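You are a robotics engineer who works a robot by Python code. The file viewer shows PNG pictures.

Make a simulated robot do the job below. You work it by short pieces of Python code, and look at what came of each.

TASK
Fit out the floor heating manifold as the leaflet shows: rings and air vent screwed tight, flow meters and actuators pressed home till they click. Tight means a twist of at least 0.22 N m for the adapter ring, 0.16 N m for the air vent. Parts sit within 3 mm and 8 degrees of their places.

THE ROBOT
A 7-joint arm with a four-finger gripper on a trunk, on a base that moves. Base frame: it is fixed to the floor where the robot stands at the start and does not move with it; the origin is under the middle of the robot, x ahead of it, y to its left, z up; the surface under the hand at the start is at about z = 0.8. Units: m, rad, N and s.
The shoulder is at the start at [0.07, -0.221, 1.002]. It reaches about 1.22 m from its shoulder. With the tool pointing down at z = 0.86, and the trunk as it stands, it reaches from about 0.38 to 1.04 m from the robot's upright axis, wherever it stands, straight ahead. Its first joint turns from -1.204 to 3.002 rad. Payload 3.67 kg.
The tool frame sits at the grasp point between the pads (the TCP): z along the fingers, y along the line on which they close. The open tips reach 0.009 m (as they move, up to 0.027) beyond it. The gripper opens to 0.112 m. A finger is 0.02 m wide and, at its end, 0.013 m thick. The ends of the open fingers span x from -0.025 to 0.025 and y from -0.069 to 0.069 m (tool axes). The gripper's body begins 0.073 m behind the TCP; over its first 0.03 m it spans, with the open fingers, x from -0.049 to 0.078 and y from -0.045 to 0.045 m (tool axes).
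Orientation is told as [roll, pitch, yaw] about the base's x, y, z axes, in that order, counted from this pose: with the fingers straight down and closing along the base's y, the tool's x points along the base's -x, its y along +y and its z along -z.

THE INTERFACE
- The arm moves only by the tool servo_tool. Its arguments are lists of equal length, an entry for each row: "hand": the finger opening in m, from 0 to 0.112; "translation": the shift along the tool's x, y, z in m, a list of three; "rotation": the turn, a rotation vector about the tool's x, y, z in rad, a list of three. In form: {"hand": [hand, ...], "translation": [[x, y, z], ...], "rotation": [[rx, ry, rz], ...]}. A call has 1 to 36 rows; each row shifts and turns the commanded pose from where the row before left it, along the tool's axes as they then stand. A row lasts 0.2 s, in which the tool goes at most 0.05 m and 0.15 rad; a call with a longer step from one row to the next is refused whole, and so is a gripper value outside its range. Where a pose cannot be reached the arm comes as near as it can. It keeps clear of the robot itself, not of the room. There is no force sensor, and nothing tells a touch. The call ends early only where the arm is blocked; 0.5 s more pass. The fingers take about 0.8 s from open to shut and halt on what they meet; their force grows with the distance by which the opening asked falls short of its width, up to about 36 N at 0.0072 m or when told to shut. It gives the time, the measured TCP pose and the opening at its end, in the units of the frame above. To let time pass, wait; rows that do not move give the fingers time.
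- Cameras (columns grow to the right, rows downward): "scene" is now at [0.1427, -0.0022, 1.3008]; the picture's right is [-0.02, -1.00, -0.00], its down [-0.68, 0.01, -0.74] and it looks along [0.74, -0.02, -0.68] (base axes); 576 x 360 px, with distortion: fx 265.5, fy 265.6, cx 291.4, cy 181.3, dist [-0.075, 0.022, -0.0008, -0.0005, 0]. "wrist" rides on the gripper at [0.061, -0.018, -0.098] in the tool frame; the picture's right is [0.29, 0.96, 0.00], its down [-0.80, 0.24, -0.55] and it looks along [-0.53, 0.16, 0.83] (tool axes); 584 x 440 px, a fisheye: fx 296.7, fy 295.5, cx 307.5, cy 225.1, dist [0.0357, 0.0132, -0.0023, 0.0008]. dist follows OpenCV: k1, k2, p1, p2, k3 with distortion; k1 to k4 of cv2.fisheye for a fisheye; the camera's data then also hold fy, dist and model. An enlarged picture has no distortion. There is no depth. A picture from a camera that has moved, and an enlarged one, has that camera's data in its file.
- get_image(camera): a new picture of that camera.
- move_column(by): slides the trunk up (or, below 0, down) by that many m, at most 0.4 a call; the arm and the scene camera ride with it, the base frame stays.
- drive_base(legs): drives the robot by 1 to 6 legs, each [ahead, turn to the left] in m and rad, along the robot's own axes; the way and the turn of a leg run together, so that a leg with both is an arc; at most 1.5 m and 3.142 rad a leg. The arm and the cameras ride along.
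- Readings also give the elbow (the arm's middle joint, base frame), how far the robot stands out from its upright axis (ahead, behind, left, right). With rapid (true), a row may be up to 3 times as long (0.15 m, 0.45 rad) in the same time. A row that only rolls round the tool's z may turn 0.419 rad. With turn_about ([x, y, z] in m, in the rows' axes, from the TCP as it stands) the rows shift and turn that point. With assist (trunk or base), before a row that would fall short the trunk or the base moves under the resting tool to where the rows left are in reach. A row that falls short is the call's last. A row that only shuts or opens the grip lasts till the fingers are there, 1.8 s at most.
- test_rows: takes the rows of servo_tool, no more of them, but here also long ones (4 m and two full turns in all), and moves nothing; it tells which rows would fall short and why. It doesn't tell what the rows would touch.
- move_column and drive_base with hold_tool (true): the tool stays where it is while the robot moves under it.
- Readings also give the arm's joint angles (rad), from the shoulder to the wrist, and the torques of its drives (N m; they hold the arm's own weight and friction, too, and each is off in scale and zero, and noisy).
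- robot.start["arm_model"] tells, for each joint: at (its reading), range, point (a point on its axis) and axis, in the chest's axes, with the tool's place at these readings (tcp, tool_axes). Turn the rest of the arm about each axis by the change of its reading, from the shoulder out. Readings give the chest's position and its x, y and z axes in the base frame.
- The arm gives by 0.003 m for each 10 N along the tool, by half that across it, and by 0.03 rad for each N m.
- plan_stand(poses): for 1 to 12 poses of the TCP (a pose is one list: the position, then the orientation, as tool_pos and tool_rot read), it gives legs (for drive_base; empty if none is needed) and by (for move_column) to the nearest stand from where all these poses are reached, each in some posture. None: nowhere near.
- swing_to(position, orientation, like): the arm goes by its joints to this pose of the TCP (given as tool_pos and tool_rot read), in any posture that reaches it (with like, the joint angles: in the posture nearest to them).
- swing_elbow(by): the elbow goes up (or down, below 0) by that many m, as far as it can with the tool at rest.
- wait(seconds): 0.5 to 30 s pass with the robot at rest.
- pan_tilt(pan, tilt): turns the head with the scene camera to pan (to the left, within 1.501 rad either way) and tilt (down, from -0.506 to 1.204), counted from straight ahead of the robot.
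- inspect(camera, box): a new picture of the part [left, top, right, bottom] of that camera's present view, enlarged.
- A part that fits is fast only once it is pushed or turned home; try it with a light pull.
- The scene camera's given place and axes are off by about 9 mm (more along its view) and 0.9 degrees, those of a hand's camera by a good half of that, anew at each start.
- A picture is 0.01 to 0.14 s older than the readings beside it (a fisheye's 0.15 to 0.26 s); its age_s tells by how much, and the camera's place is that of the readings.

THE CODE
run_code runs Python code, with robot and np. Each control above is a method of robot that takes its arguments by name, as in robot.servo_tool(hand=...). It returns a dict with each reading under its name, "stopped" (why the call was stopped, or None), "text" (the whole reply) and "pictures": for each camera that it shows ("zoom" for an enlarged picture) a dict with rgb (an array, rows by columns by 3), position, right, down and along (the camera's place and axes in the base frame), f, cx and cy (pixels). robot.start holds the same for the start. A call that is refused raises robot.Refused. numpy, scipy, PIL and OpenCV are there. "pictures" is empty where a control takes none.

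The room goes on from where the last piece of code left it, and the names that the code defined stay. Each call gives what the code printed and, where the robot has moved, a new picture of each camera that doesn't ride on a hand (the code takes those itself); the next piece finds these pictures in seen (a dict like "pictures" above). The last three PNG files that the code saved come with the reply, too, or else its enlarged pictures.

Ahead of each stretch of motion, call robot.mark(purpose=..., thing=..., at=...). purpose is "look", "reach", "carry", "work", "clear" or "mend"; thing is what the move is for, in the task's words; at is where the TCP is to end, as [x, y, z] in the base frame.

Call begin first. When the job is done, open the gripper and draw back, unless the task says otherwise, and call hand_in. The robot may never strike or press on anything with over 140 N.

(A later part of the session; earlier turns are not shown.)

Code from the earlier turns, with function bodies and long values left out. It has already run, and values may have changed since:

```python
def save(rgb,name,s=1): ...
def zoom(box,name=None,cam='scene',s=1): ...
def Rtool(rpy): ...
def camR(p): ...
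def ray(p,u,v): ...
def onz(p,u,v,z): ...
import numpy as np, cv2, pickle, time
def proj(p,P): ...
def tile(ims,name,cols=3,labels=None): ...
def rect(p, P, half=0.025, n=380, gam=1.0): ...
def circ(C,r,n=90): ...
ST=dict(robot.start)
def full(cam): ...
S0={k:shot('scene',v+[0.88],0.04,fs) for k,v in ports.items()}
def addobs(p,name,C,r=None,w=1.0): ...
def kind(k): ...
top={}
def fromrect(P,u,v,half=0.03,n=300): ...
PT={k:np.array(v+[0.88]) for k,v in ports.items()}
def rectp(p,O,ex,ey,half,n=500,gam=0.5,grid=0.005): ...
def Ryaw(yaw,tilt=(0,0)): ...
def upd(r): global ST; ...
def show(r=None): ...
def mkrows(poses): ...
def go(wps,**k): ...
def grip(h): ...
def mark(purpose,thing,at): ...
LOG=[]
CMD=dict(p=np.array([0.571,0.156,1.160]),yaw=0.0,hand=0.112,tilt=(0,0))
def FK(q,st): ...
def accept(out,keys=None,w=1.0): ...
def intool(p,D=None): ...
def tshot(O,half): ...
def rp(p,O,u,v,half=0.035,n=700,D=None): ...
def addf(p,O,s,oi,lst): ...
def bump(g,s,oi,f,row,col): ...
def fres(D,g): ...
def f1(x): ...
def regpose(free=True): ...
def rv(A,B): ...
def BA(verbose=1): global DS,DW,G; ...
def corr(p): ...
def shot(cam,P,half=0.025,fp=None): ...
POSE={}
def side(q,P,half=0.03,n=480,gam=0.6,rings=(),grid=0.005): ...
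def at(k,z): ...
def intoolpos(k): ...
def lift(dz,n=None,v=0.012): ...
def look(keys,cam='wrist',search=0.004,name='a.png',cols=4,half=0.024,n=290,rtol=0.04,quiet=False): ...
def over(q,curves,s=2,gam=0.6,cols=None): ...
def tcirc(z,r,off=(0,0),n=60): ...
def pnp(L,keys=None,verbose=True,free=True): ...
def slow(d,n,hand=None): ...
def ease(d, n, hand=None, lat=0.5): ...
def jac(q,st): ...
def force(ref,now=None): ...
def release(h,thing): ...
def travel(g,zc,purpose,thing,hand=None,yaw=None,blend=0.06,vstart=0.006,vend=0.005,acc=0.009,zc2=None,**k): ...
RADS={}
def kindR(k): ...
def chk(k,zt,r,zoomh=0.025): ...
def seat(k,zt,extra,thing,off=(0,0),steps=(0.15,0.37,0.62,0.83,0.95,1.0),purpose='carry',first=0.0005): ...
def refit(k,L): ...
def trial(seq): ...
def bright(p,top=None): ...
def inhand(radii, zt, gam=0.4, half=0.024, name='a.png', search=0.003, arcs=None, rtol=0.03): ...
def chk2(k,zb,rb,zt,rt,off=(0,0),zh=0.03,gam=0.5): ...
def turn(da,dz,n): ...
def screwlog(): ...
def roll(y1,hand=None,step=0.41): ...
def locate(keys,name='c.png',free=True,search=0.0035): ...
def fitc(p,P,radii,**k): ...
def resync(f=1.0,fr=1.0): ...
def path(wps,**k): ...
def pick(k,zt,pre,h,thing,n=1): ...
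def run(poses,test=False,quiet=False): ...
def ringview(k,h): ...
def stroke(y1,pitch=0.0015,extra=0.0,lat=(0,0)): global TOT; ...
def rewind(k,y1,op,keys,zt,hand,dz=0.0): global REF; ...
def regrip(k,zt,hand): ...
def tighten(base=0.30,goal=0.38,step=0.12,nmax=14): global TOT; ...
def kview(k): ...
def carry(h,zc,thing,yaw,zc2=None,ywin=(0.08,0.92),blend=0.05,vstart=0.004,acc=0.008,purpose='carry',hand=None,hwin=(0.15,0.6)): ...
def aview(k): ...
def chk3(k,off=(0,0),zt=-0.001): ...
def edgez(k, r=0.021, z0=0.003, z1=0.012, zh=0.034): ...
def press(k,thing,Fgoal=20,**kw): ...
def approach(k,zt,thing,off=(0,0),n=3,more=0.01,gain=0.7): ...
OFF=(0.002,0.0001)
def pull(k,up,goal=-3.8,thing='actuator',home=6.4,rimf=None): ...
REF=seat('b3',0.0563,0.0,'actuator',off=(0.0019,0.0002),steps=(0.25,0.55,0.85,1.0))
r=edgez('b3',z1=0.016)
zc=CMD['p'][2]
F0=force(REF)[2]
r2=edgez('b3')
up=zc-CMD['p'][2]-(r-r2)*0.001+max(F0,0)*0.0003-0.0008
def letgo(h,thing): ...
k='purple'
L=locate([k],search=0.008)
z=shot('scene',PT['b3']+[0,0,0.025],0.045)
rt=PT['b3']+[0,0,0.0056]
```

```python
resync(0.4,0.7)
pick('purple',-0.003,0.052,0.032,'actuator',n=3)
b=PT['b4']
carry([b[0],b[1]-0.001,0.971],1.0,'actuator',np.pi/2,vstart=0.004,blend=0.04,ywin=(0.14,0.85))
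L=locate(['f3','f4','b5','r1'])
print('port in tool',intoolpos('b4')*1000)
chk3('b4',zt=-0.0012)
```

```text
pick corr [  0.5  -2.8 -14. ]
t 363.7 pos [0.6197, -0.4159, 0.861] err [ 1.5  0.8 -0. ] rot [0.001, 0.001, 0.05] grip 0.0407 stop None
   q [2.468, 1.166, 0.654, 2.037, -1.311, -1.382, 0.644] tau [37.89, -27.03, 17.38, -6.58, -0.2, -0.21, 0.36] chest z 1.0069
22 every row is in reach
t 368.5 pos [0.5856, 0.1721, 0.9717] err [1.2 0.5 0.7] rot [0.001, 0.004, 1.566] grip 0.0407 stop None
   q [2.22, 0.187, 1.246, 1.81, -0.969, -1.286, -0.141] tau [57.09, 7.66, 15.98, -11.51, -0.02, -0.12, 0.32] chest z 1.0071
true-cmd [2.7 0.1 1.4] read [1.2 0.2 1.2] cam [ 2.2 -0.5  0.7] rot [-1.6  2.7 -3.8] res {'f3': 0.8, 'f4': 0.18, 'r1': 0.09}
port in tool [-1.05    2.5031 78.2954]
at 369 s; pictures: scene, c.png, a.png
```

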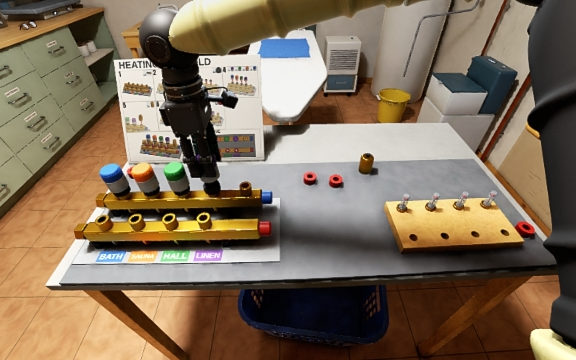

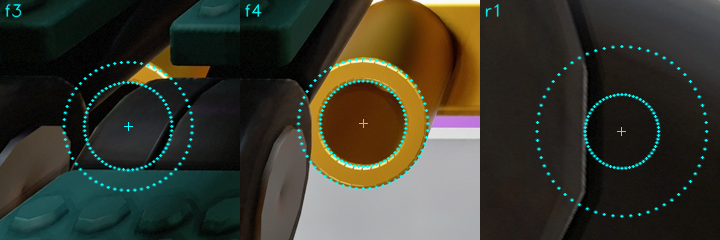

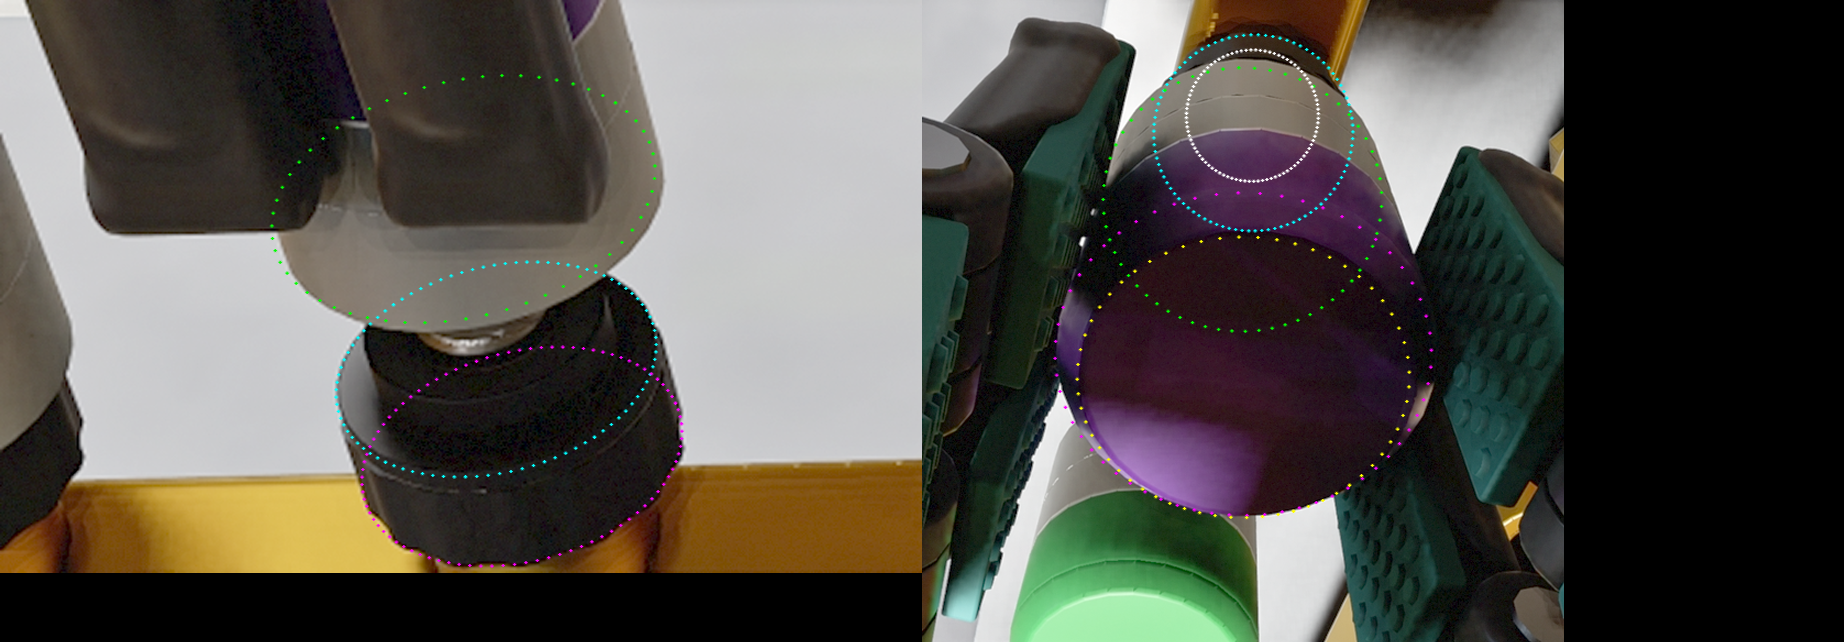

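```python
for i in (1,2,3,4):
    PT['ab%d'%i]=PT['b%d'%i]+[0,0,0.0576]; RADS['ab%d'%i]=[0.0179]
OFF=(0.0012,0.0)
approach('b4',0.0648,'actuator',off=OFF,gain=0.8)
L=locate(['f4','ab3'])
print('port in tool',intoolpos('b4')*1000)
chk3('b4',off=OFF,zt=-0.0012)
```

```text
t 370.0 pos [0.5846, 0.1719, 0.9578] err [ 0.9 -1.5 -0.4] rot [0.001, 0.004, 1.566] grip 0.0407 stop None
   q [2.204, 0.183, 1.241, 1.822, -0.988, -1.272, -0.126] tau [56.08, 7.15, 16.22, -11.43, 0.09, -0.12, 0.31] chest z 1.0073
true-cmd [0.2 0.2 0.2] read [ 0.8 -1.4 -0.3] cam [-0.7 -0.1  0.2] rot [-6.3  2.1 -1.1] res {'f4': 0.05, 'ab3': 0.02}
port in tool [ 0.6184 -0.5612 64.3243]
at 371 s; pictures: scene, c.png, a.png
```

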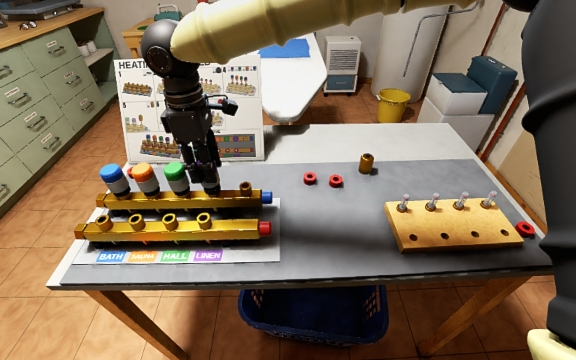

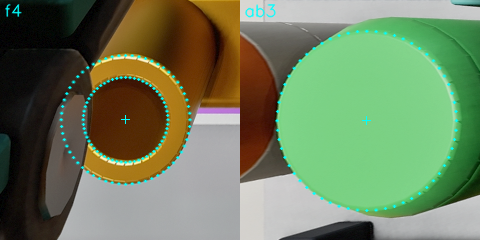

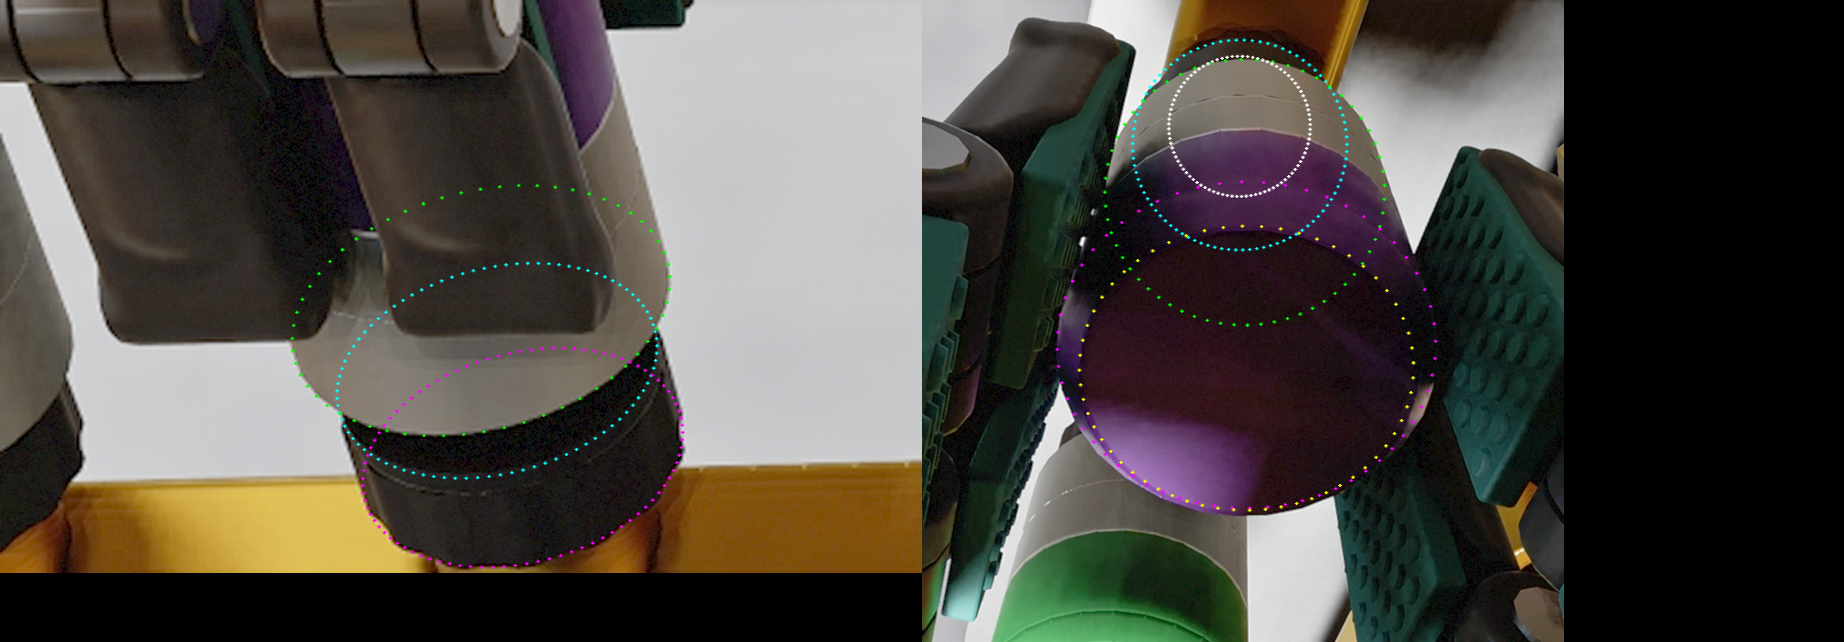

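```python
REF=seat('b4',0.0563,0.0,'actuator',off=(0.0011,-0.0001),steps=(0.35,0.75,1.0))
r=edgez('b4',z1=0.016); print('rim',r); assert r<9.5
zc=CMD['p'][2]; F0=force(REF)[2]
press('b4','actuator',Fgoal=23)
r2=edgez('b4'); assert r2<6.3
up=zc-CMD['p'][2]-(r-r2)*0.001+max(F0,0)*0.0003-0.0008; print(up)
print(pull('b4',up))
save(np.zeros((8,8,3)),'a.png')
```

```text
seat corr [ 0.4  0.4 -8. ]
t 371.6 pos [0.5825, 0.1743, 0.9511] err [-1.6  0.5  0.9] rot [0.0, 0.004, 1.566] grip 0.0407 stop None
   q [2.201, 0.178, 1.232, 1.829, -0.995, -1.26, -0.119] tau [56.73, 6.74, 16.4, -10.13, 0.46, -0.07, 0.37] chest z 1.0073
force [ 2.1 -0.3  0.4]
rim 6.3
5.0 [ 4.  -3.2 12.6] [0.5826, 0.1739, 0.9489] 0.0407 rim 5.7
8.7 [ 6.1 -3.2 20.7] [0.5826, 0.1739, 0.9489] 0.0407 rim 5.7
0.007463999999999974
eased [ 2.8 -3.7  0.4] 0.9489 5.7
8.2 [ 5.6 -2.4  1.5] 0.9489 5.8
9.2 [-0.4 -3.9 -0.4] 0.9489 5.8
9.8 [-1.9 -3.6  3.6] 0.9489 5.7
11.0 [-2.6 -3.5 -3.4] 0.9489 5.7
11.5 [-2.3 -3.5 -3.4] 0.9489 5.7
12.0 [-1.  -0.5  1.8] 0.9537 10.2
FREED
False
at 377 s; pictures: scene, a.png
```

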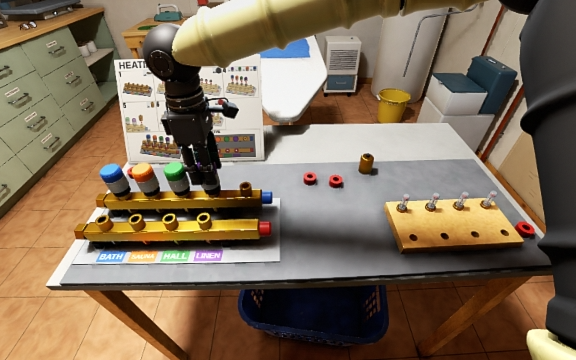

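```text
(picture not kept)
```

```python
mark('mend','actuator',CMD['p']+[0,0,0.0115])
run(ease([0,0,0.0115],3))
L=locate(['f4','ab3'])
print('port in tool',intoolpos('b4')*1000,'rim',edgez('b4',z0=0.013,z1=0.028))
chk3('b4',off=OFF,zt=-0.0012)
```

```text
t 378.4 pos [0.583, 0.1756, 0.9641] err [-1.5  2.1 -0.8] rot [-0.001, -0.005, 1.566] grip 0.0407 stop None
   q [2.211, 0.185, 1.246, 1.82, -0.979, -1.269, -0.129] tau [56.02, 6.62, 15.66, -11.65, 0.0, -0.1, 0.29] chest z 1.0071
true-cmd [-1.5  1.5 -0.7] read [-1.5  1.9 -0.9] cam [-1.7  2.5  0.3] rot [ 3.3  1.4 -0.7] res {'f4': 0.02, 'ab3': 0.02}
port in tool [ 2.6921 -1.4478 70.1166] rim 20.2
at 379 s; pictures: scene, c.png, a.png
```

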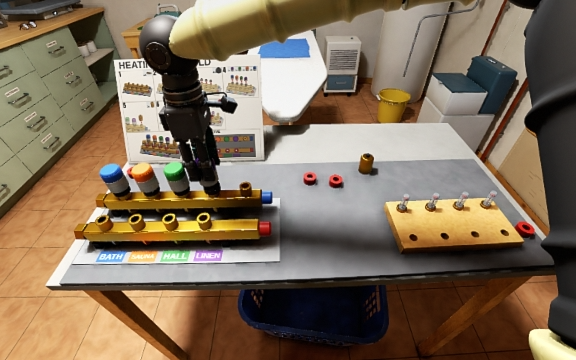

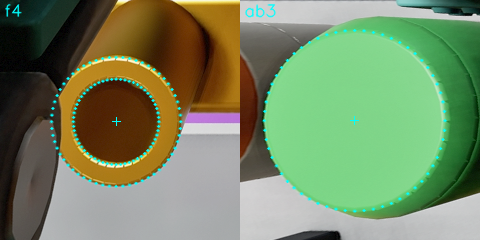

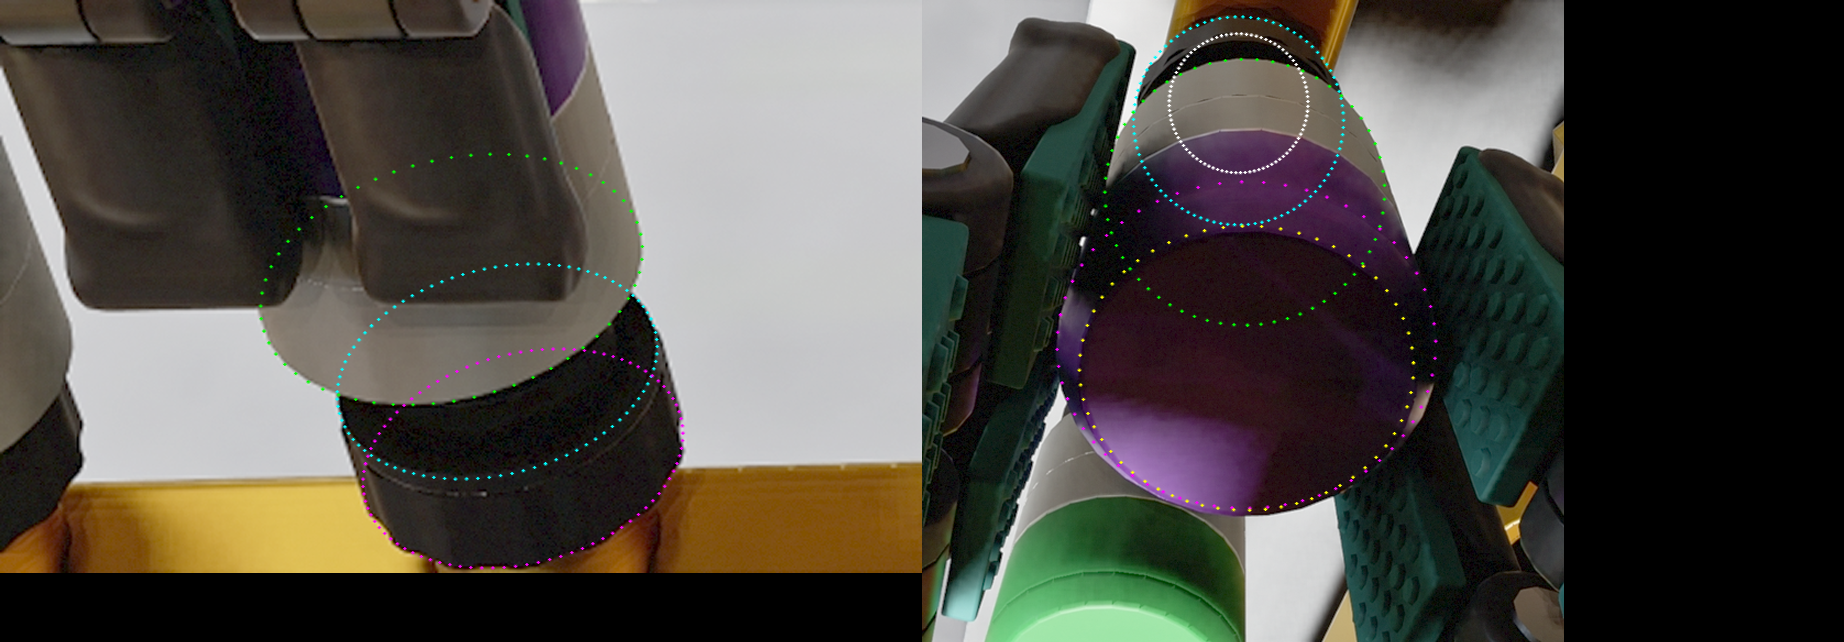

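```python
def pull(k,zneutral,thing,rimf,home,lift=0.0018):
    mark('work',thing,[CMD['p'][0],CMD['p'][1],zneutral+lift])
    run(slow([0,0,zneutral+lift-CMD['p'][2]],3),quiet=True); F=force(REF); r=rimf(); print('pull',F,ST['tool_pos'][2],r)
    if F[2]>-2 and r<home:
        run(slow([0,0,0.0008],1),quiet=True); F=force(REF); r=rimf(); print('pull',F,ST['tool_pos'][2],r)
    upd(robot.wait(seconds=0.5)); r=rimf(); print('held',force(REF),ST['tool_pos'][2],r); return r<home
P=POSE[ST['time']]; zn=CMD['p'][2]-(intoolpos('b4')[2]-0.0550)
REF=seat('b4',0.0570,0.0,'actuator',off=(0.0015,-0.0003),steps=(0.25,0.55,0.85,1.0))
r=edgez('b4',z1=0.016); print('rim',r); assert r<9.5
press('b4','actuator',Fgoal=23)
r2=edgez('b4'); assert r2<6.3
zn2=CMD['p'][2]+force(REF)[2]/2700; print(zn,zn2)
print(pull('b4',(zn+zn2)/2,'actuator',lambda: edgez('b4'),6.4))
save(np.zeros((8,8,3)),'a.png')
```

```text
seat corr [  1.1  -1.2 -13.1]
t 380.4 pos [0.584, 0.1725, 0.9508] err [-1.7  0.1 -1. ] rot [-0.001, -0.006, 1.569] grip 0.0407 stop None
   q [2.197, 0.187, 1.237, 1.833, -1.0, -1.253, -0.119] tau [57.51, 7.23, 15.74, -10.45, -0.07, -0.27, 0.35] chest z 1.0079
force [0.  0.8 0.4]
rim 6.6
5.0 [-0.4  1.7 13.6] [0.5843, 0.1719, 0.9492] 0.0407 rim 5.8
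8.4 [-3.4  2.5 21.4] [0.5843, 0.1719, 0.9492] 0.0407 rim 5.8
0.9498277485594236 0.9513642474873092
pull [ 0.   3.  -1.1] 0.9492 5.8
pull [-7.3 -0.5 -4.1] 0.9492 5.8
held [-1.9  0.3  0.4] 0.9525 9.2
False
at 383 s; pictures: scene, a.png
```

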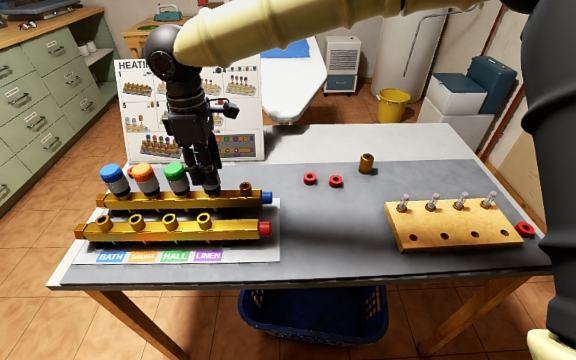

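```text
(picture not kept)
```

```python
mark('mend','actuator',CMD['p']+[0,0,0.012])
run(ease([-0.0005,0.0003,0.012],3))
L=locate(['f4','ab3'])
print('port in tool',intoolpos('b4')*1000,'rim',edgez('b4',z0=0.013,z1=0.028))
d=intoolpos('b4'); assert np.hypot(d[0]-0.0012,d[1])<0.0025
zn=CMD['p'][2]-(d[2]-0.0550)
REF=seat('b4',0.0575,0.0,'actuator',off=(0.0012+0.15*(d[0]-0.0012),0.15*d[1]),steps=(0.25,0.55,0.85,1.0))
r=edgez('b4',z1=0.016); print('rim',r); assert r<9.5
press('b4','actuator',Fgoal=25)
r2=edgez('b4'); print(zn,CMD['p'][2]+force(REF)[2]/3300,r2)
save(np.zeros((8,8,3)),'a.png')
```

```text
t 384.3 pos [0.584, 0.1719, 0.965] err [-1.2 -0.8 -0.2] rot [-0.001, -0.006, 1.569] grip 0.0407 stop None
   q [2.208, 0.188, 1.246, 1.822, -0.984, -1.272, -0.129] tau [55.37, 5.6, 15.79, -11.87, 0.11, -0.11, 0.23] chest z 1.0083
true-cmd [-0.8  0.  -1. ] read [-1.1 -0.8 -0.6] cam [-1.5  0.2 -0.3] rot [4.  1.9 0. ] res {'f4': 0.07, 'ab3': 0.04}
port in tool [ 0.3954 -0.1149 70.0566] rim 20.3
seat corr [  0.1   0.7 -12.6]
t 386.0 pos [0.5842, 0.174, 0.9514] err [-1.   0.6 -1.2] rot [-0.001, -0.005, 1.569] grip 0.0407 stop None
   q [2.201, 0.183, 1.232, 1.829, -0.995, -1.251, -0.122] tau [57.43, 6.57, 15.84, -11.51, -0.12, -0.12, 0.32] chest z 1.0083
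force [-0.3  0.2 -0.4]
rim 7.8
5.0 [-0.1  0.3  5.3] [0.5844, 0.1727, 0.9508] 0.0407 rim 5.7
10.0 [-2.4 -0.4 22.2] [0.5844, 0.1727, 0.9508] 0.0407 rim 5.6
0.9501393871696697 0.9493693381018311 5.6
at 387 s; pictures: scene, c.png, a.png
```

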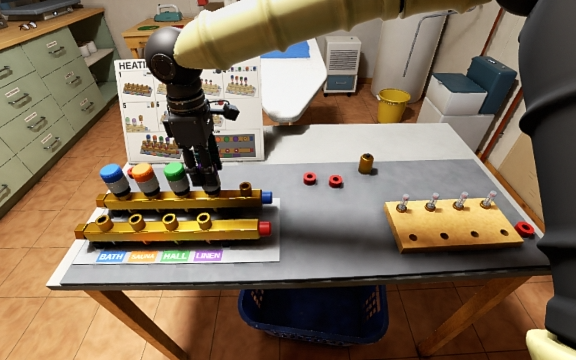

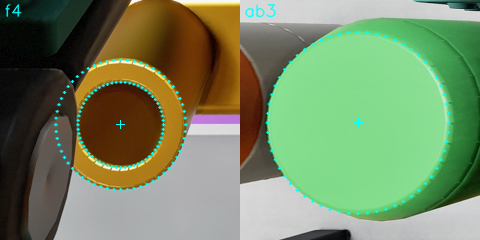

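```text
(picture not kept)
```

```python
def pull(z,thing,rimf):
    mark('work',thing,[CMD['p'][0],CMD['p'][1],z])
    run(slow([0,0,z-CMD['p'][2]],3),quiet=True); print('pull',force(REF),ST['tool_pos'][2],rimf())
    upd(robot.wait(seconds=0.5)); r=rimf(); print('held',force(REF),ST['tool_pos'][2],r); return r
pull(0.9518,'actuator',lambda: edgez('b4'))
save(np.zeros((8,8,3)),'a.png')
```

```text
pull [ 3.   1.  -8.3] 0.9508 5.8
held [ 2.6  0.6 -9. ] 0.9508 5.8
at 389 s; pictures: scene, a.png
```

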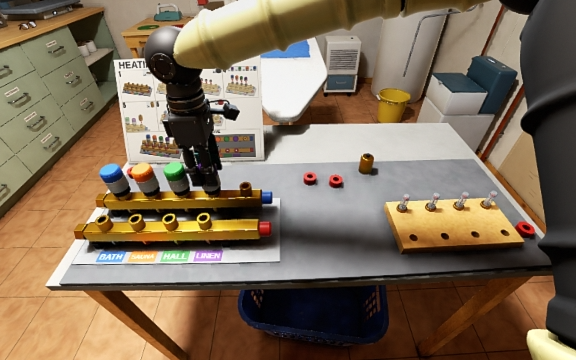

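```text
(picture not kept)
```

```python
def wrench(refs,now,zoff=0.05):
    J=jac(now['joint angles'],now).copy(); 
    J[:,:3]+=np.cross(J[:,3:],[0,0,-zoff])
    dt=np.array(now['joint torques'])-np.mean([r['joint torques'] for r in refs],0)
    w=1/np.array([0.7,0.6,0.45,0.4,0.09,0.07,0.05])
    A=np.vstack([J*w[:,None],np.diag([1/15,1/15,1/40,1/0.6,1/0.6,1/0.3])]); 
    x=-np.linalg.lstsq(A,np.r_[dt*w,np.zeros(6)],rcond=None)[0]; return x,np.sqrt(np.diag(np.linalg.inv(A.T@A)))
def between(a,b): return [s for s in LOG if a<=s['time']<=b and 'joint torques' in s]
for name,(a,b),(c,d) in (('blue',(299.5,301.5),(304,316)),('orange',(323.4,324.5),(325,330)),('green',(342.8,344.6),(345,357)),('purple',(369.9,371.7),(372,390))):
    refs=between(a,b); print(name,len(refs))
    for s in between(c,d):
        x,sd=wrench(refs,s); print('  ',s['time'],s['tool_pos'][2],np.round(x[:3],1),np.round(x[3:],2))
print(sd)
```

```text
blue 3
   304.0 0.9504 [ 5.4  1.2 26.1] [ 0.26 -0.76 -0.06]
   304.5 0.9503 [ 7.6  3.3 25.3] [-0.61  0.01  0.06]
   305.1 0.9503 [ 5.6  1.  -4.8] [-0.07 -0.37 -0.04]
   305.7 0.9503 [ 5.   0.3 -9.9] [-0.26  0.07  0.07]
   306.2 0.9527 [3.3 0.9 0.5] [-0.34 -0.15  0.06]
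   307.1 0.9641 [-0.8  0.7 -0. ] [-0.14 -0.25  0.06]
   307.6 0.9639 [0.2 0.6 0.5] [-0.13  0.14  0.1 ]
   308.8 0.9508 [ 0.7  1.2 -0.1] [-0.36  0.24 -0.  ]
   309.2 0.95 [0.8 0.4 0.4] [-0.16  0.3   0.03]
   309.7 0.9497 [-0.2  0.4  1.5] [-0.09  0.07  0.02]
   310.0 0.9494 [-2.1 -4.   8.2] [ 0.09 -0.13  0.07]
   310.4 0.9486 [0.  0.5 8.7] [-0.28 -0.02  0.07]
   310.8 0.9486 [ 0.4  1.8 12. ] [-0.21 -0.18 -0.03]
   311.2 0.9486 [-0.6  1.4 20.9] [-0.35 -0.09  0.1 ]
   311.6 0.9486 [-0.3  1.  22.7] [ 0.11 -0.52 -0.01]
   312.0 0.9486 [-0.7  3.7 28.4] [-0.21 -0.73  0.01]
   312.3 0.9486 [-1.7 -0.9 32.8] [ 0.14 -0.03  0.09]
   312.8 0.9486 [-2.8  1.4 28.8] [-0.3  -0.11 -0.06]
   313.5 0.9486 [-2.3 -3.3  1. ] [ 0.67 -0.02  0.07]
   313.9 0.9486 [-2.7 -5.2  3.6] [ 0.82  0.01 -0.07]
   314.6 0.9486 [-0.8 -3.4 -3.8] [ 0.61 -0.29 -0.05]
   314.9 0.9486 [-0.6 -3.4 -4.3] [0.16 0.35 0.06]
   315.4 0.9486 [-1.  -4.2 -4.7] [ 0.62 -0.04  0.01]
   316.0 0.9512 [-0.7 -0.8  0.7] [ 0.26 -0.29  0.03]
orange 2
   325.3 0.95 [-1.5  0.7  0.7] [-0.11 -0.18  0.  ]
   325.8 0.9493 [-1.7 -0.6 11.2] [ 0.31 -0.39 -0.05]
   326.5 0.9493 [-0.9  3.1 13.4] [-0.11 -0.04  0.02]
   327.1 0.9493 [-0.6 -0.1 21.2] [ 0.5  -0.56 -0.11]
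   327.9 0.9493 [-1.4  0.2 -2.2] [-0.06  0.02  0.02]
   328.3 0.9493 [-2.1 -4.1 -4.1] [ 0.62 -0.13 -0.08]
   328.6 0.9493 [-1.4 -0.1 -6.1] [0.08 0.14 0.02]
   329.1 0.9493 [-2.3 -1.6 -5. ] [0.19 0.03 0.04]
   329.7 0.9516 [-0.9 -1.5  0.7] [ 0.43 -0.39 -0.03]
green 3
   345.2 0.9485 [ 3.8 -2.4  5.6] [ 0.3  -0.42  0.01]
   345.8 0.9485 [ 0.4 -0.5 24.4] [-0.19  0.08  0.04]
   346.5 0.9485 [-1.3  0.   0.1] [-0.05 -0.18 -0.07]
   347.2 0.9533 [-1.5 -2.1 -0.2] [ 0.63 -0.31 -0.  ]
   347.7 0.9536 [-1.1 -0.3 -0.7] [ 0.15 -0.35 -0.07]
   348.2 0.9553 [-0.5 -0.8  0.8] [ 0.25 -0.01 -0.02]
   348.9 0.9573 [-0.3 -0.3 -0.7] [ 0.2  -0.23 -0.04]
   349.4 0.9574 [ 0.3 -0.1  0.5] [0.09 0.11 0.03]
   350.1 0.9648 [-1.8 -1.9 -0.4] [ 0.54 -0.49 -0.05]
   350.6 0.9647 [-0.7 -0.9  0. ] [ 0.27 -0.16  0.01]
   352.0 0.9497 [-0.4  0.7  3.9] [-0.06 -0.07 -0.06]
   352.7 0.9498 [-0.7 -2.8 10.7] [ 0.89 -0.74 -0.09]
   353.2 0.9498 [ 0.1 -0.3 23.7] [ 0.16 -0.01  0.06]
   353.8 0.9498 [-0.7  1.   2.7] [-0.05 -0.21 -0.1 ]
   354.2 0.9498 [3.7 1.3 2. ] [-0.03 -0.2   0.01]
   354.8 0.9498 [ 1.9  0.5 -1.1] [ 0.16 -0.17 -0.01]
   355.2 0.9498 [ 1.4  3.9 -3.9] [-0.34  0.28  0.04]
   355.7 0.9498 [-1.2  2.7 -5. ] [ 0.04 -0.64 -0.09]
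   356.4 0.9517 [-0.1 -1.   0.2] [ 0.36 -0.15 -0.05]
   356.9 0.9517 [-0.4 -1.1  0.8] [ 0.33 -0.1  -0.05]
purple 3
   372.3 0.9489 [ 2.  -4.3 12.2] [ 0.54 -0.27 -0.02]
   372.9 0.9489 [ 2.7 -5.2 20.3] [ 0.76 -0.64 -0.03]
   373.6 0.9489 [ 2.3 -3.2  0.2] [0.05 0.2  0.02]
   373.9 0.9489 [ 3.6 -3.   1.4] [ 0.3  -0.18  0.05]
   374.5 0.9489 [-1.3 -3.5 -0.2] [ 0.08 -0.14 -0.15]
   375.1 0.9489 [-2.4 -4.6  3.2] [ 0.52 -0.02 -0.06]
   375.8 0.9489 [-2.2 -4.  -3.7] [ 0.4   0.28 -0.07]
   376.4 0.9489 [-3.  -4.6 -3.6] [ 0.57 -0.07 -0.07]
   377.4 0.9537 [-1.3  0.2  1.5] [-0.14  0.08 -0.02]
   378.4 0.9641 [-1.8 -1.1  0.7] [ 0.33 -0.3  -0.04]
   378.9 0.964 [-0.9  0.2 -0.2] [-0.01 -0.15 -0.02]
   380.4 0.9508 [0.7 1.3 0.3] [-0.14  0.45  0.02]
   381.0 0.9492 [-1.2  0.7 13. ] [ 0.26 -0.11 -0.06]
   381.6 0.9492 [-5.   1.1 20.8] [ 0.36 -0.54 -0.14]
   382.4 0.9492 [ 0.   4.  -1.3] [-0.42  0.18  0.01]
   382.8 0.9492 [-6.4 -1.  -4.5] [ 0.26  0.15 -0.05]
   383.3 0.9525 [-1.   1.2  0.2] [-0.23  0.4   0.04]
   384.3 0.965 [-2.4 -2.8  1. ] [ 0.78 -0.59 -0.1 ]
   384.8 0.9646 [-0.7 -0.8  0.1] [0.24 0.06 0.01]
   386.0 0.9514 [-1.  -0.8 -0. ] [ 0.29  0.04 -0.01]
   386.7 0.9508 [-0.4  0.   5.5] [0.07 0.19 0.02]
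   387.4 0.9508 [-2.9 -1.8 22. ] [ 0.48  0.02 -0.09]
   388.3 0.9508 [ 2.2  1.2 -7.7] [-0.14  0.16 -0.01]
   388.8 0.9508 [ 2.4  1.1 -8.6] [-0.21  0.36  0.03]
[0.8298 1.0985 0.738  0.3024 0.2417 0.0493]
at 389 s; pictures: none, as the robot has not moved
```

```python
letgo(0.058,'actuator')
print('purple rim',edgez('b4'))
PT['vent']=onz(corr(S0['vent']),615+90-400,796-716,0.8695)
# vent foot stands on the mat (0.812): find the cap height that makes the axis vertical
q=corr(S0['vent']); ims=[]
for zc in (0.866,0.868,0.870):
    P=onz(q,*proj(S0['vent'],top['vent'])[0],zc); print(zc,P)
    ims.append(side(q,[P[0],P[1],0.84],half=0.042,rings=[(0.0175,0.812),(0.005,zc),(0.0175,zc-0.012),(0.0145,zc-0.008)]))
tile(ims,'a.png',3)
zoom([172,128,196,143],'b.png',s=1.8)
```

```text
purple rim 5.6
0.866 [ 0.7267 -0.2189  0.866 ]
0.868 [ 0.7241 -0.2179  0.868 ]
0.87 [ 0.7214 -0.2169  0.87  ]
at 390 s; pictures: scene, a.png, b.png
```

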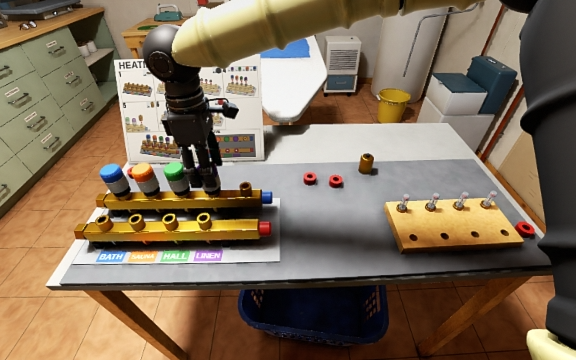

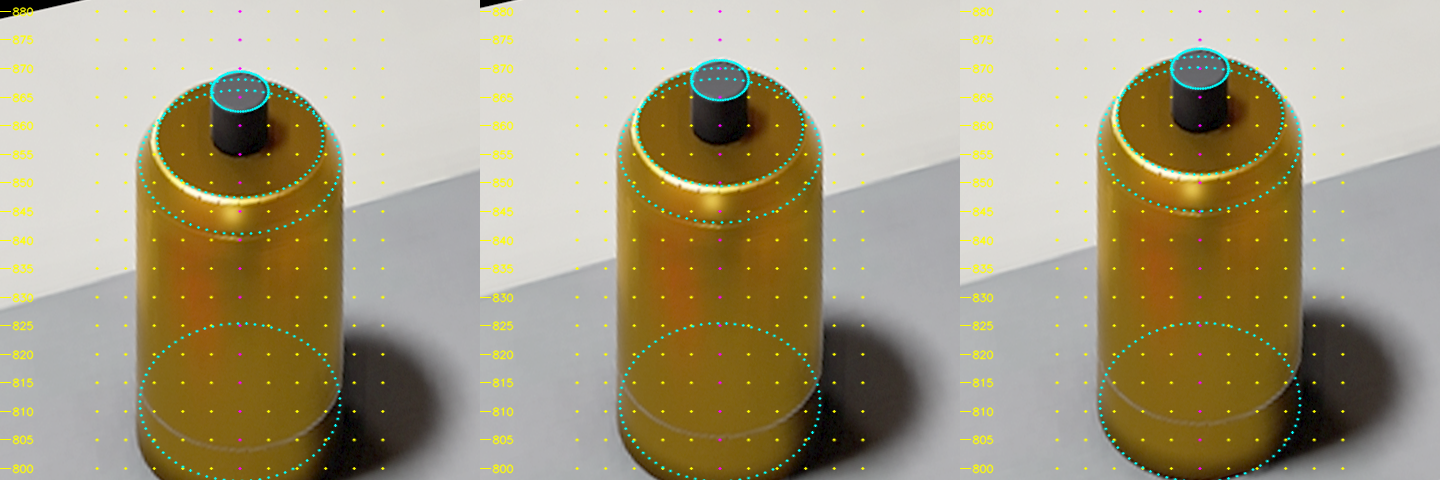

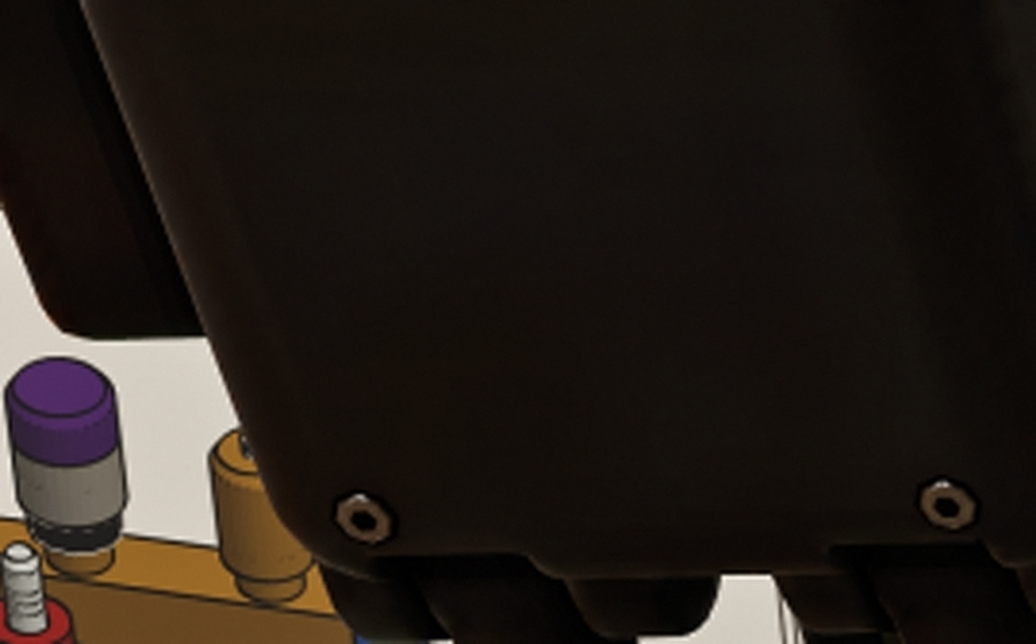

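```python
PT['vent']=np.array([0.7214,-0.2169,0.870]); RADS['vent']=[0.0049]
PT['ventb']=np.array([0.7214,-0.2169,0.862]); RADS['ventb']=[0.0143]
carry([0.7214,-0.2169+0.001,0.874],1.005,'air vent',np.pi/2,zc2=0.97,purpose='reach',hand=0.058,blend=0.045,vstart=0.006,acc=0.009)
L=locate(['vent','ventb','r2','r3'],search=0.005)
print(intoolpos('vent')*1000,{k:L[k][3] for k in L},'purple rim',edgez('b4'))
def vview():
    z=tshot([0,0,0.012],0.032); rt=PT['vent']
    return over(corr(z),[circ(rt,0.0049),circ(rt-[0,0,0.008],0.0145),circ(rt-[0,0,0.012],0.018),circ(rt-[0,0,0.058],0.018)],1.2,0.6)
z=shot('scene',PT['b4']+[0,0,0.025],0.045); rt=PT['b4']+[0,0,0.0056]
tile([vview(),over(corr(z),[circ(rt,0.021),circ(rt+[0,0,0.052],0.018)],1.3,0.5)],'a.png',2)
```

```text
16 every row is in reach
t 393.7 pos [0.723, -0.2143, 0.8727] err [ 1.6  1.6 -1.3] rot [-0.001, 0.0, 1.569] grip 0.0577 stop None
   q [2.122, 0.787, 1.016, 1.859, -1.241, -1.333, -0.642] tau [57.21, -10.42, 18.38, -6.74, -0.08, -0.1, 0.33] chest z 1.0067
true-cmd [ 1.1  1.4 -1.8] read [ 1.7  1.7 -1.1] cam [-1.1  2.6 -1.8] rot [ 0.2 -1.4 -2.4] res {'vent': 0.08, 'ventb': 0.01, 'r2': 0.08, 'r3': 0.09}
[2.4413 1.0746 2.2015] {'vent': array([0.005]), 'ventb': array([0.0144]), 'r2': array([0.017 , 0.0083]), 'r3': array([0.017 , 0.0083])} purple rim 5.7
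at 394 s; pictures: scene, c.png, a.png
```

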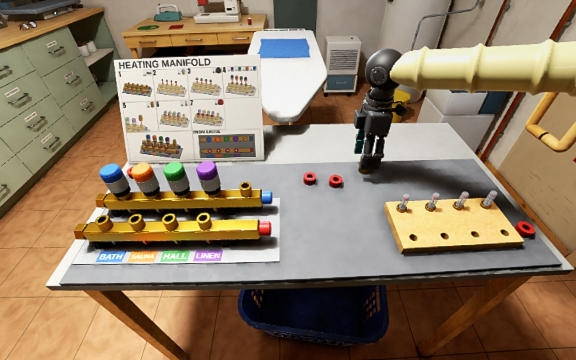

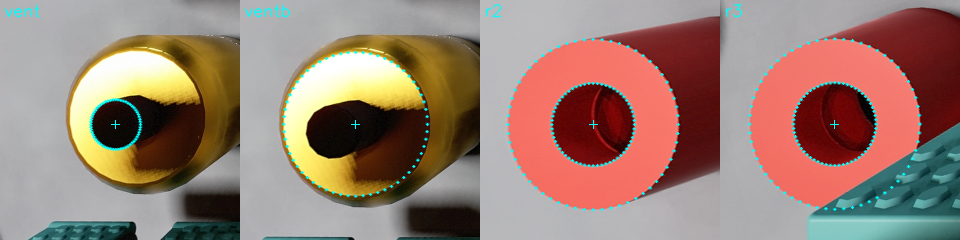

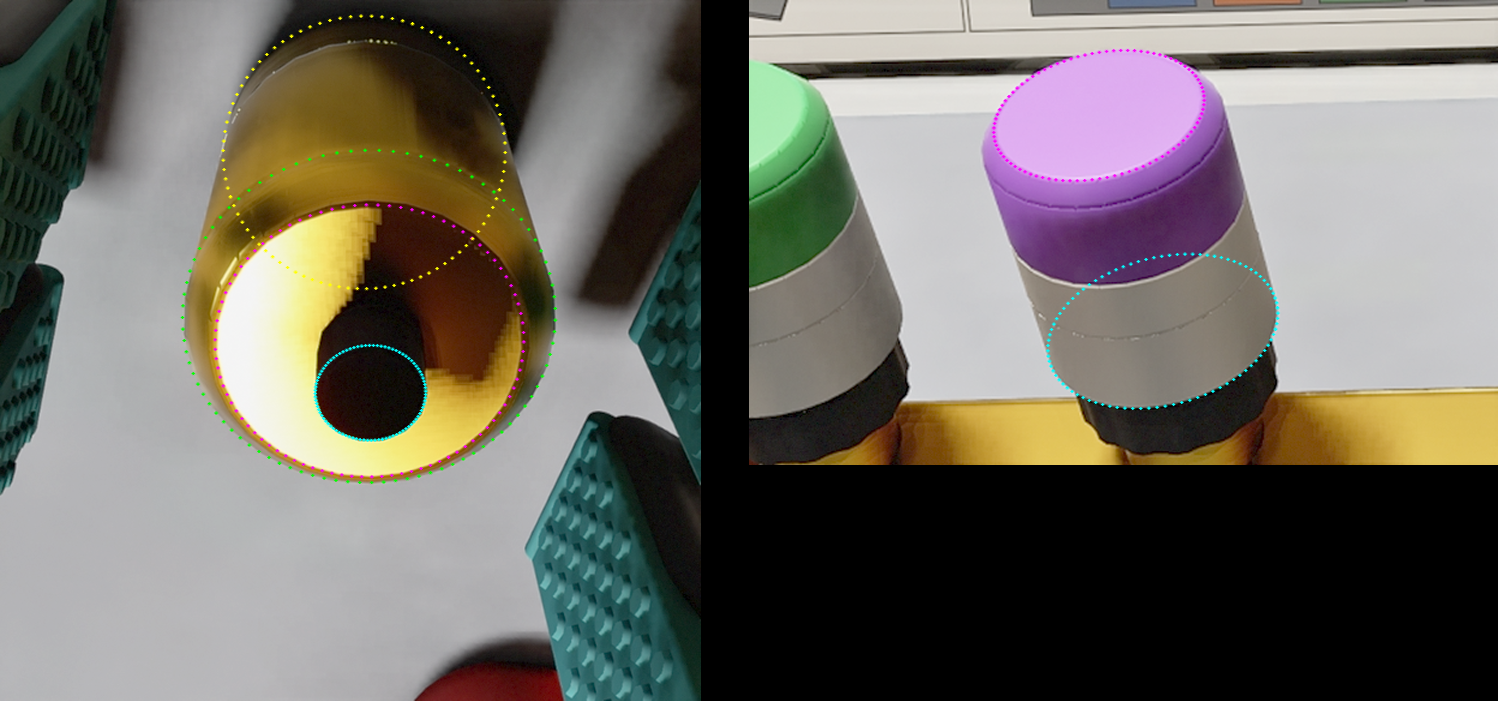

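```python
P=POSE[ST['time']]; d=PT['vent']-(P['p']+P['R']@[0,0,-0.003]); d[:2]*=0.85; resync(0.4,0.7)
mark('reach','air vent',CMD['p']+d)
run([(CMD['p']+d*s,CMD['yaw'],h) for s,h in ((0.6,0.051),(1.0,0.045))])
L=locate(['vent','ventb','r2','r3']); d=intoolpos('vent'); print(d*1000)
P=POSE[ST['time']]; c=P['R']@[d[0],d[1],0]
if np.linalg.norm(c)<0.0005: c*=0
run([(CMD['p']+c,CMD['yaw'],0.0275)])
upd(robot.wait(seconds=0.5)); regpose()
C,C2,v=inhand([0.0144],0.005,name='b.png',gam=0.7); C3,_,v=inhand([0.005],-0.003,name=None,gam=0.7)
```

```text
t 395.0 pos [0.7226, -0.2167, 0.8674] err [ 1.7  0.7 -0.7] rot [-0.001, -0.001, 1.578] grip 0.0449 stop None
   q [2.119, 0.791, 1.012, 1.862, -1.246, -1.328, -0.653] tau [57.24, -10.89, 18.43, -7.14, 0.06, -0.06, 0.26] chest z 1.0067
true-cmd [ 1.   0.7 -0.7] read [ 1.7  0.6 -0.6] cam [ 0.3  0.7 -0.3] rot [-0.   0.1  6.7] res {'vent': 0.15, 'ventb': 0.08, 'r2': 0.12, 'r3': 0.09}
[ 0.2044  0.5219 -2.5851]
t 396.4 pos [0.7224, -0.2171, 0.8674] err [ 2.   0.5 -0.7] rot [-0.003, -0.005, 1.571] grip 0.0346 stop None
   q [2.11, 0.798, 1.025, 1.864, -1.253, -1.332, -0.644] tau [55.72, -10.46, 17.68, -6.71, -0.47, -0.07, 0.38] chest z 1.0063
in hand at [ 0.35 -0.35  5.  ] r [14.33] by size [ 0.1  -0.28  5.44]
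in hand at [ 0.34 -0.47 -3.  ] r [4.9] by size [-0.77 -0.13 -1.22]
at 397 s; pictures: scene, c.png, b.png
```

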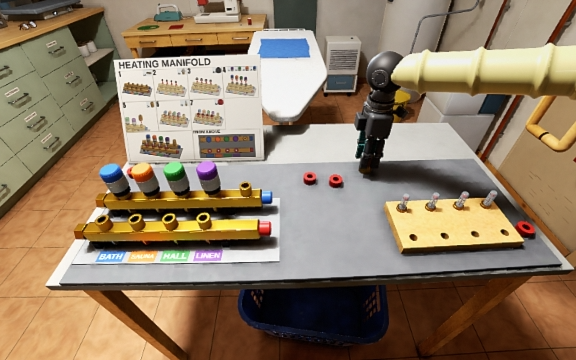

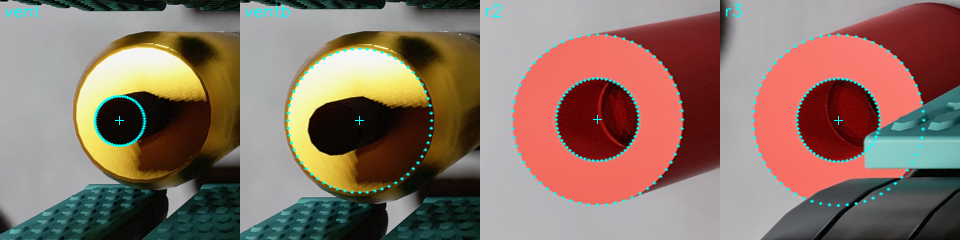

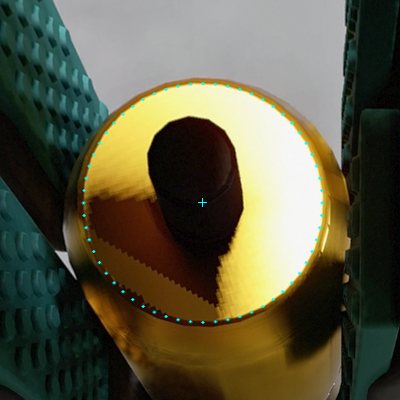

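```python
b=PT['b5']; resync(0.4,0.7)
carry([b[0],b[1]-0.001,0.961],0.995,'air vent',4.2,ywin=(0.08,0.9),blend=0.04)
L=locate(['f4','f3','ab4','r2','r3','ab3'])
print('port in tool',intoolpos('b5')*1000)
def chkv(off=(0,0),zb=0.0554):
    k='b5'; z=shot('scene',PT[k]+[0,0,0.008],0.034)
    a=over(corr(z),[circ(PT[k],0.0128),circ(PT[k]-[0,0,0.021],0.0128),tcirc(zb,0.018,off)],1.6,0.5)
    z=tshot([0,0,0.018],0.036)
    b=over(corr(z),[circ(PT[k],0.0128),tcirc(zb-0.05,0.0144,off),tcirc(zb,0.018,off),tcirc(zb-0.058,0.005,off),circ(PT[k]-[0,0,0.021],0.0128)],1.1,0.55)
    tile([a,b],'a.png',2)
chkv()
```

```text
25 every row is in reach
t 402.3 pos [0.5836, 0.0968, 0.9617] err [-0.7  0.5  0.7] rot [0.0, 0.003, -2.084] grip 0.0346 stop None
   q [1.988, 0.379, 1.475, 1.936, -1.189, -1.491, -2.677] tau [58.69, -0.17, 18.75, -8.0, 0.11, -0.11, 0.28] chest z 1.0078
true-cmd [-1.   2.1  0.9] read [-0.7  0.7  0.6] cam [-1.9  1.7  0.9] rot [ 2.2 -1.7  0. ] res {'f4': 0.06, 'r2': 2.61, 'r3': 2.57}
port in tool [-0.6164  1.4099 67.7065]
at 403 s; pictures: scene, c.png, a.png
```

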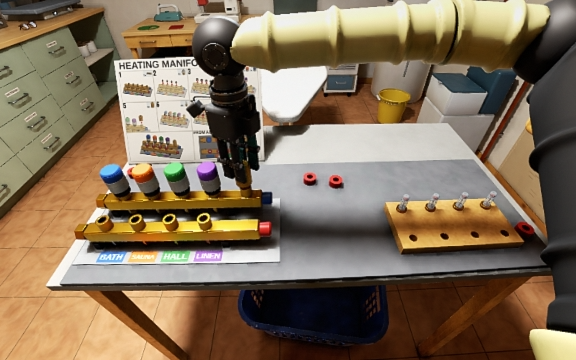

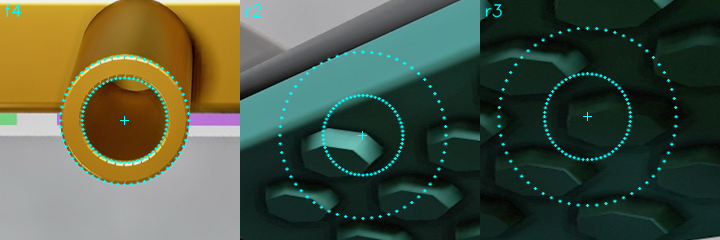

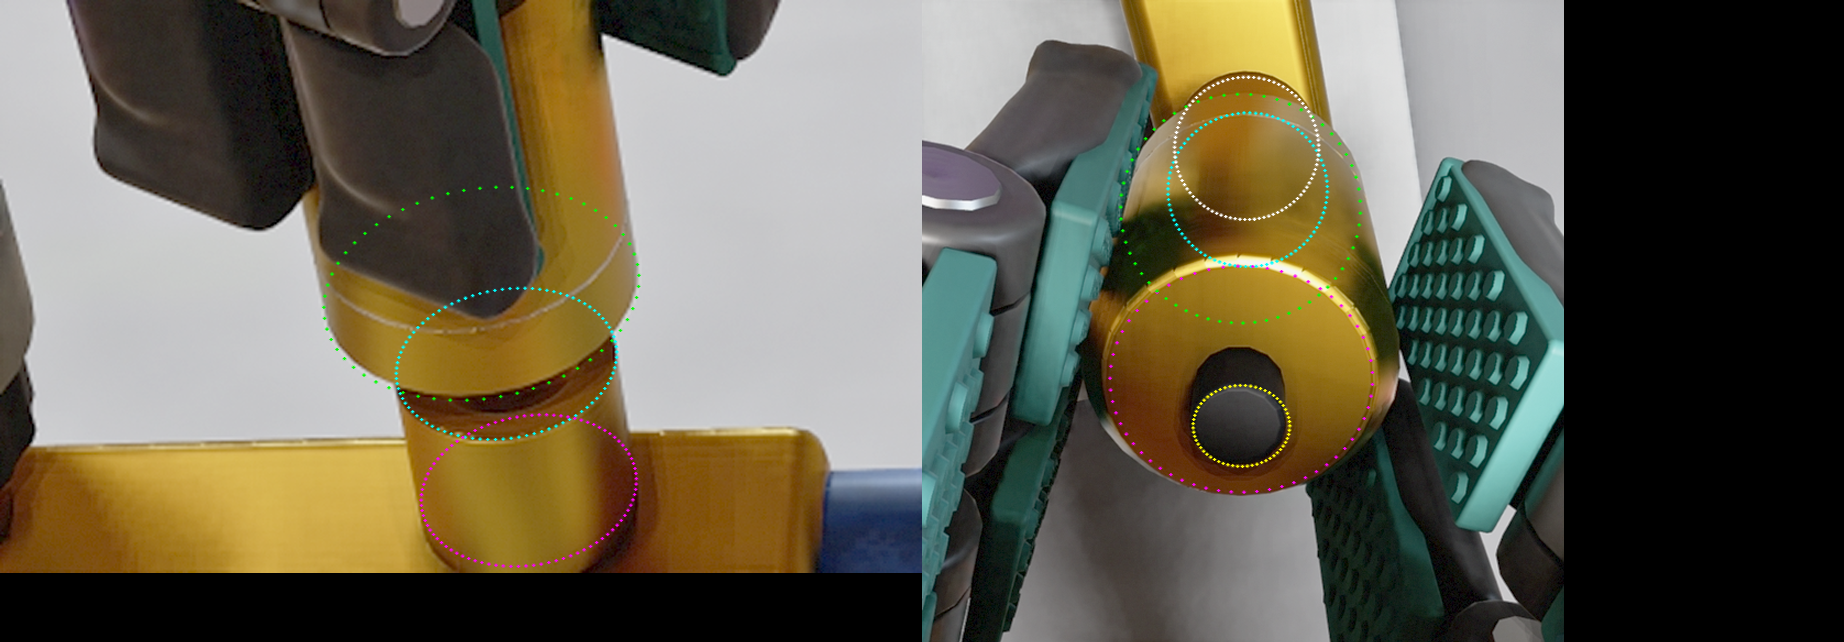

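```python
approach('b5',0.0578,'air vent',off=(0.0001,-0.0001),gain=0.8)
L=locate(['f4','f3'])
print('port in tool',intoolpos('b5')*1000)
chkv(zb=0.055)
```

```text
t 403.6 pos [0.585, 0.0955, 0.9522] err [ 0.4 -0.8  0.7] rot [0.0, 0.003, -2.084] grip 0.0346 stop None
   q [1.981, 0.384, 1.463, 1.943, -1.199, -1.48, -2.679] tau [59.8, 1.39, 19.3, -7.81, 0.0, 0.0, 0.36] chest z 1.0078
true-cmd [-0.2 -1.2  0.3] read [ 0.3 -0.6  1.1] cam [-0.2 -0.7 -0.7] rot [ 2.2 -3.  -1.4] res {'f4': 0.05}
port in tool [ 1.7082 -1.2223 57.6977]
at 404 s; pictures: scene, c.png, a.png
```

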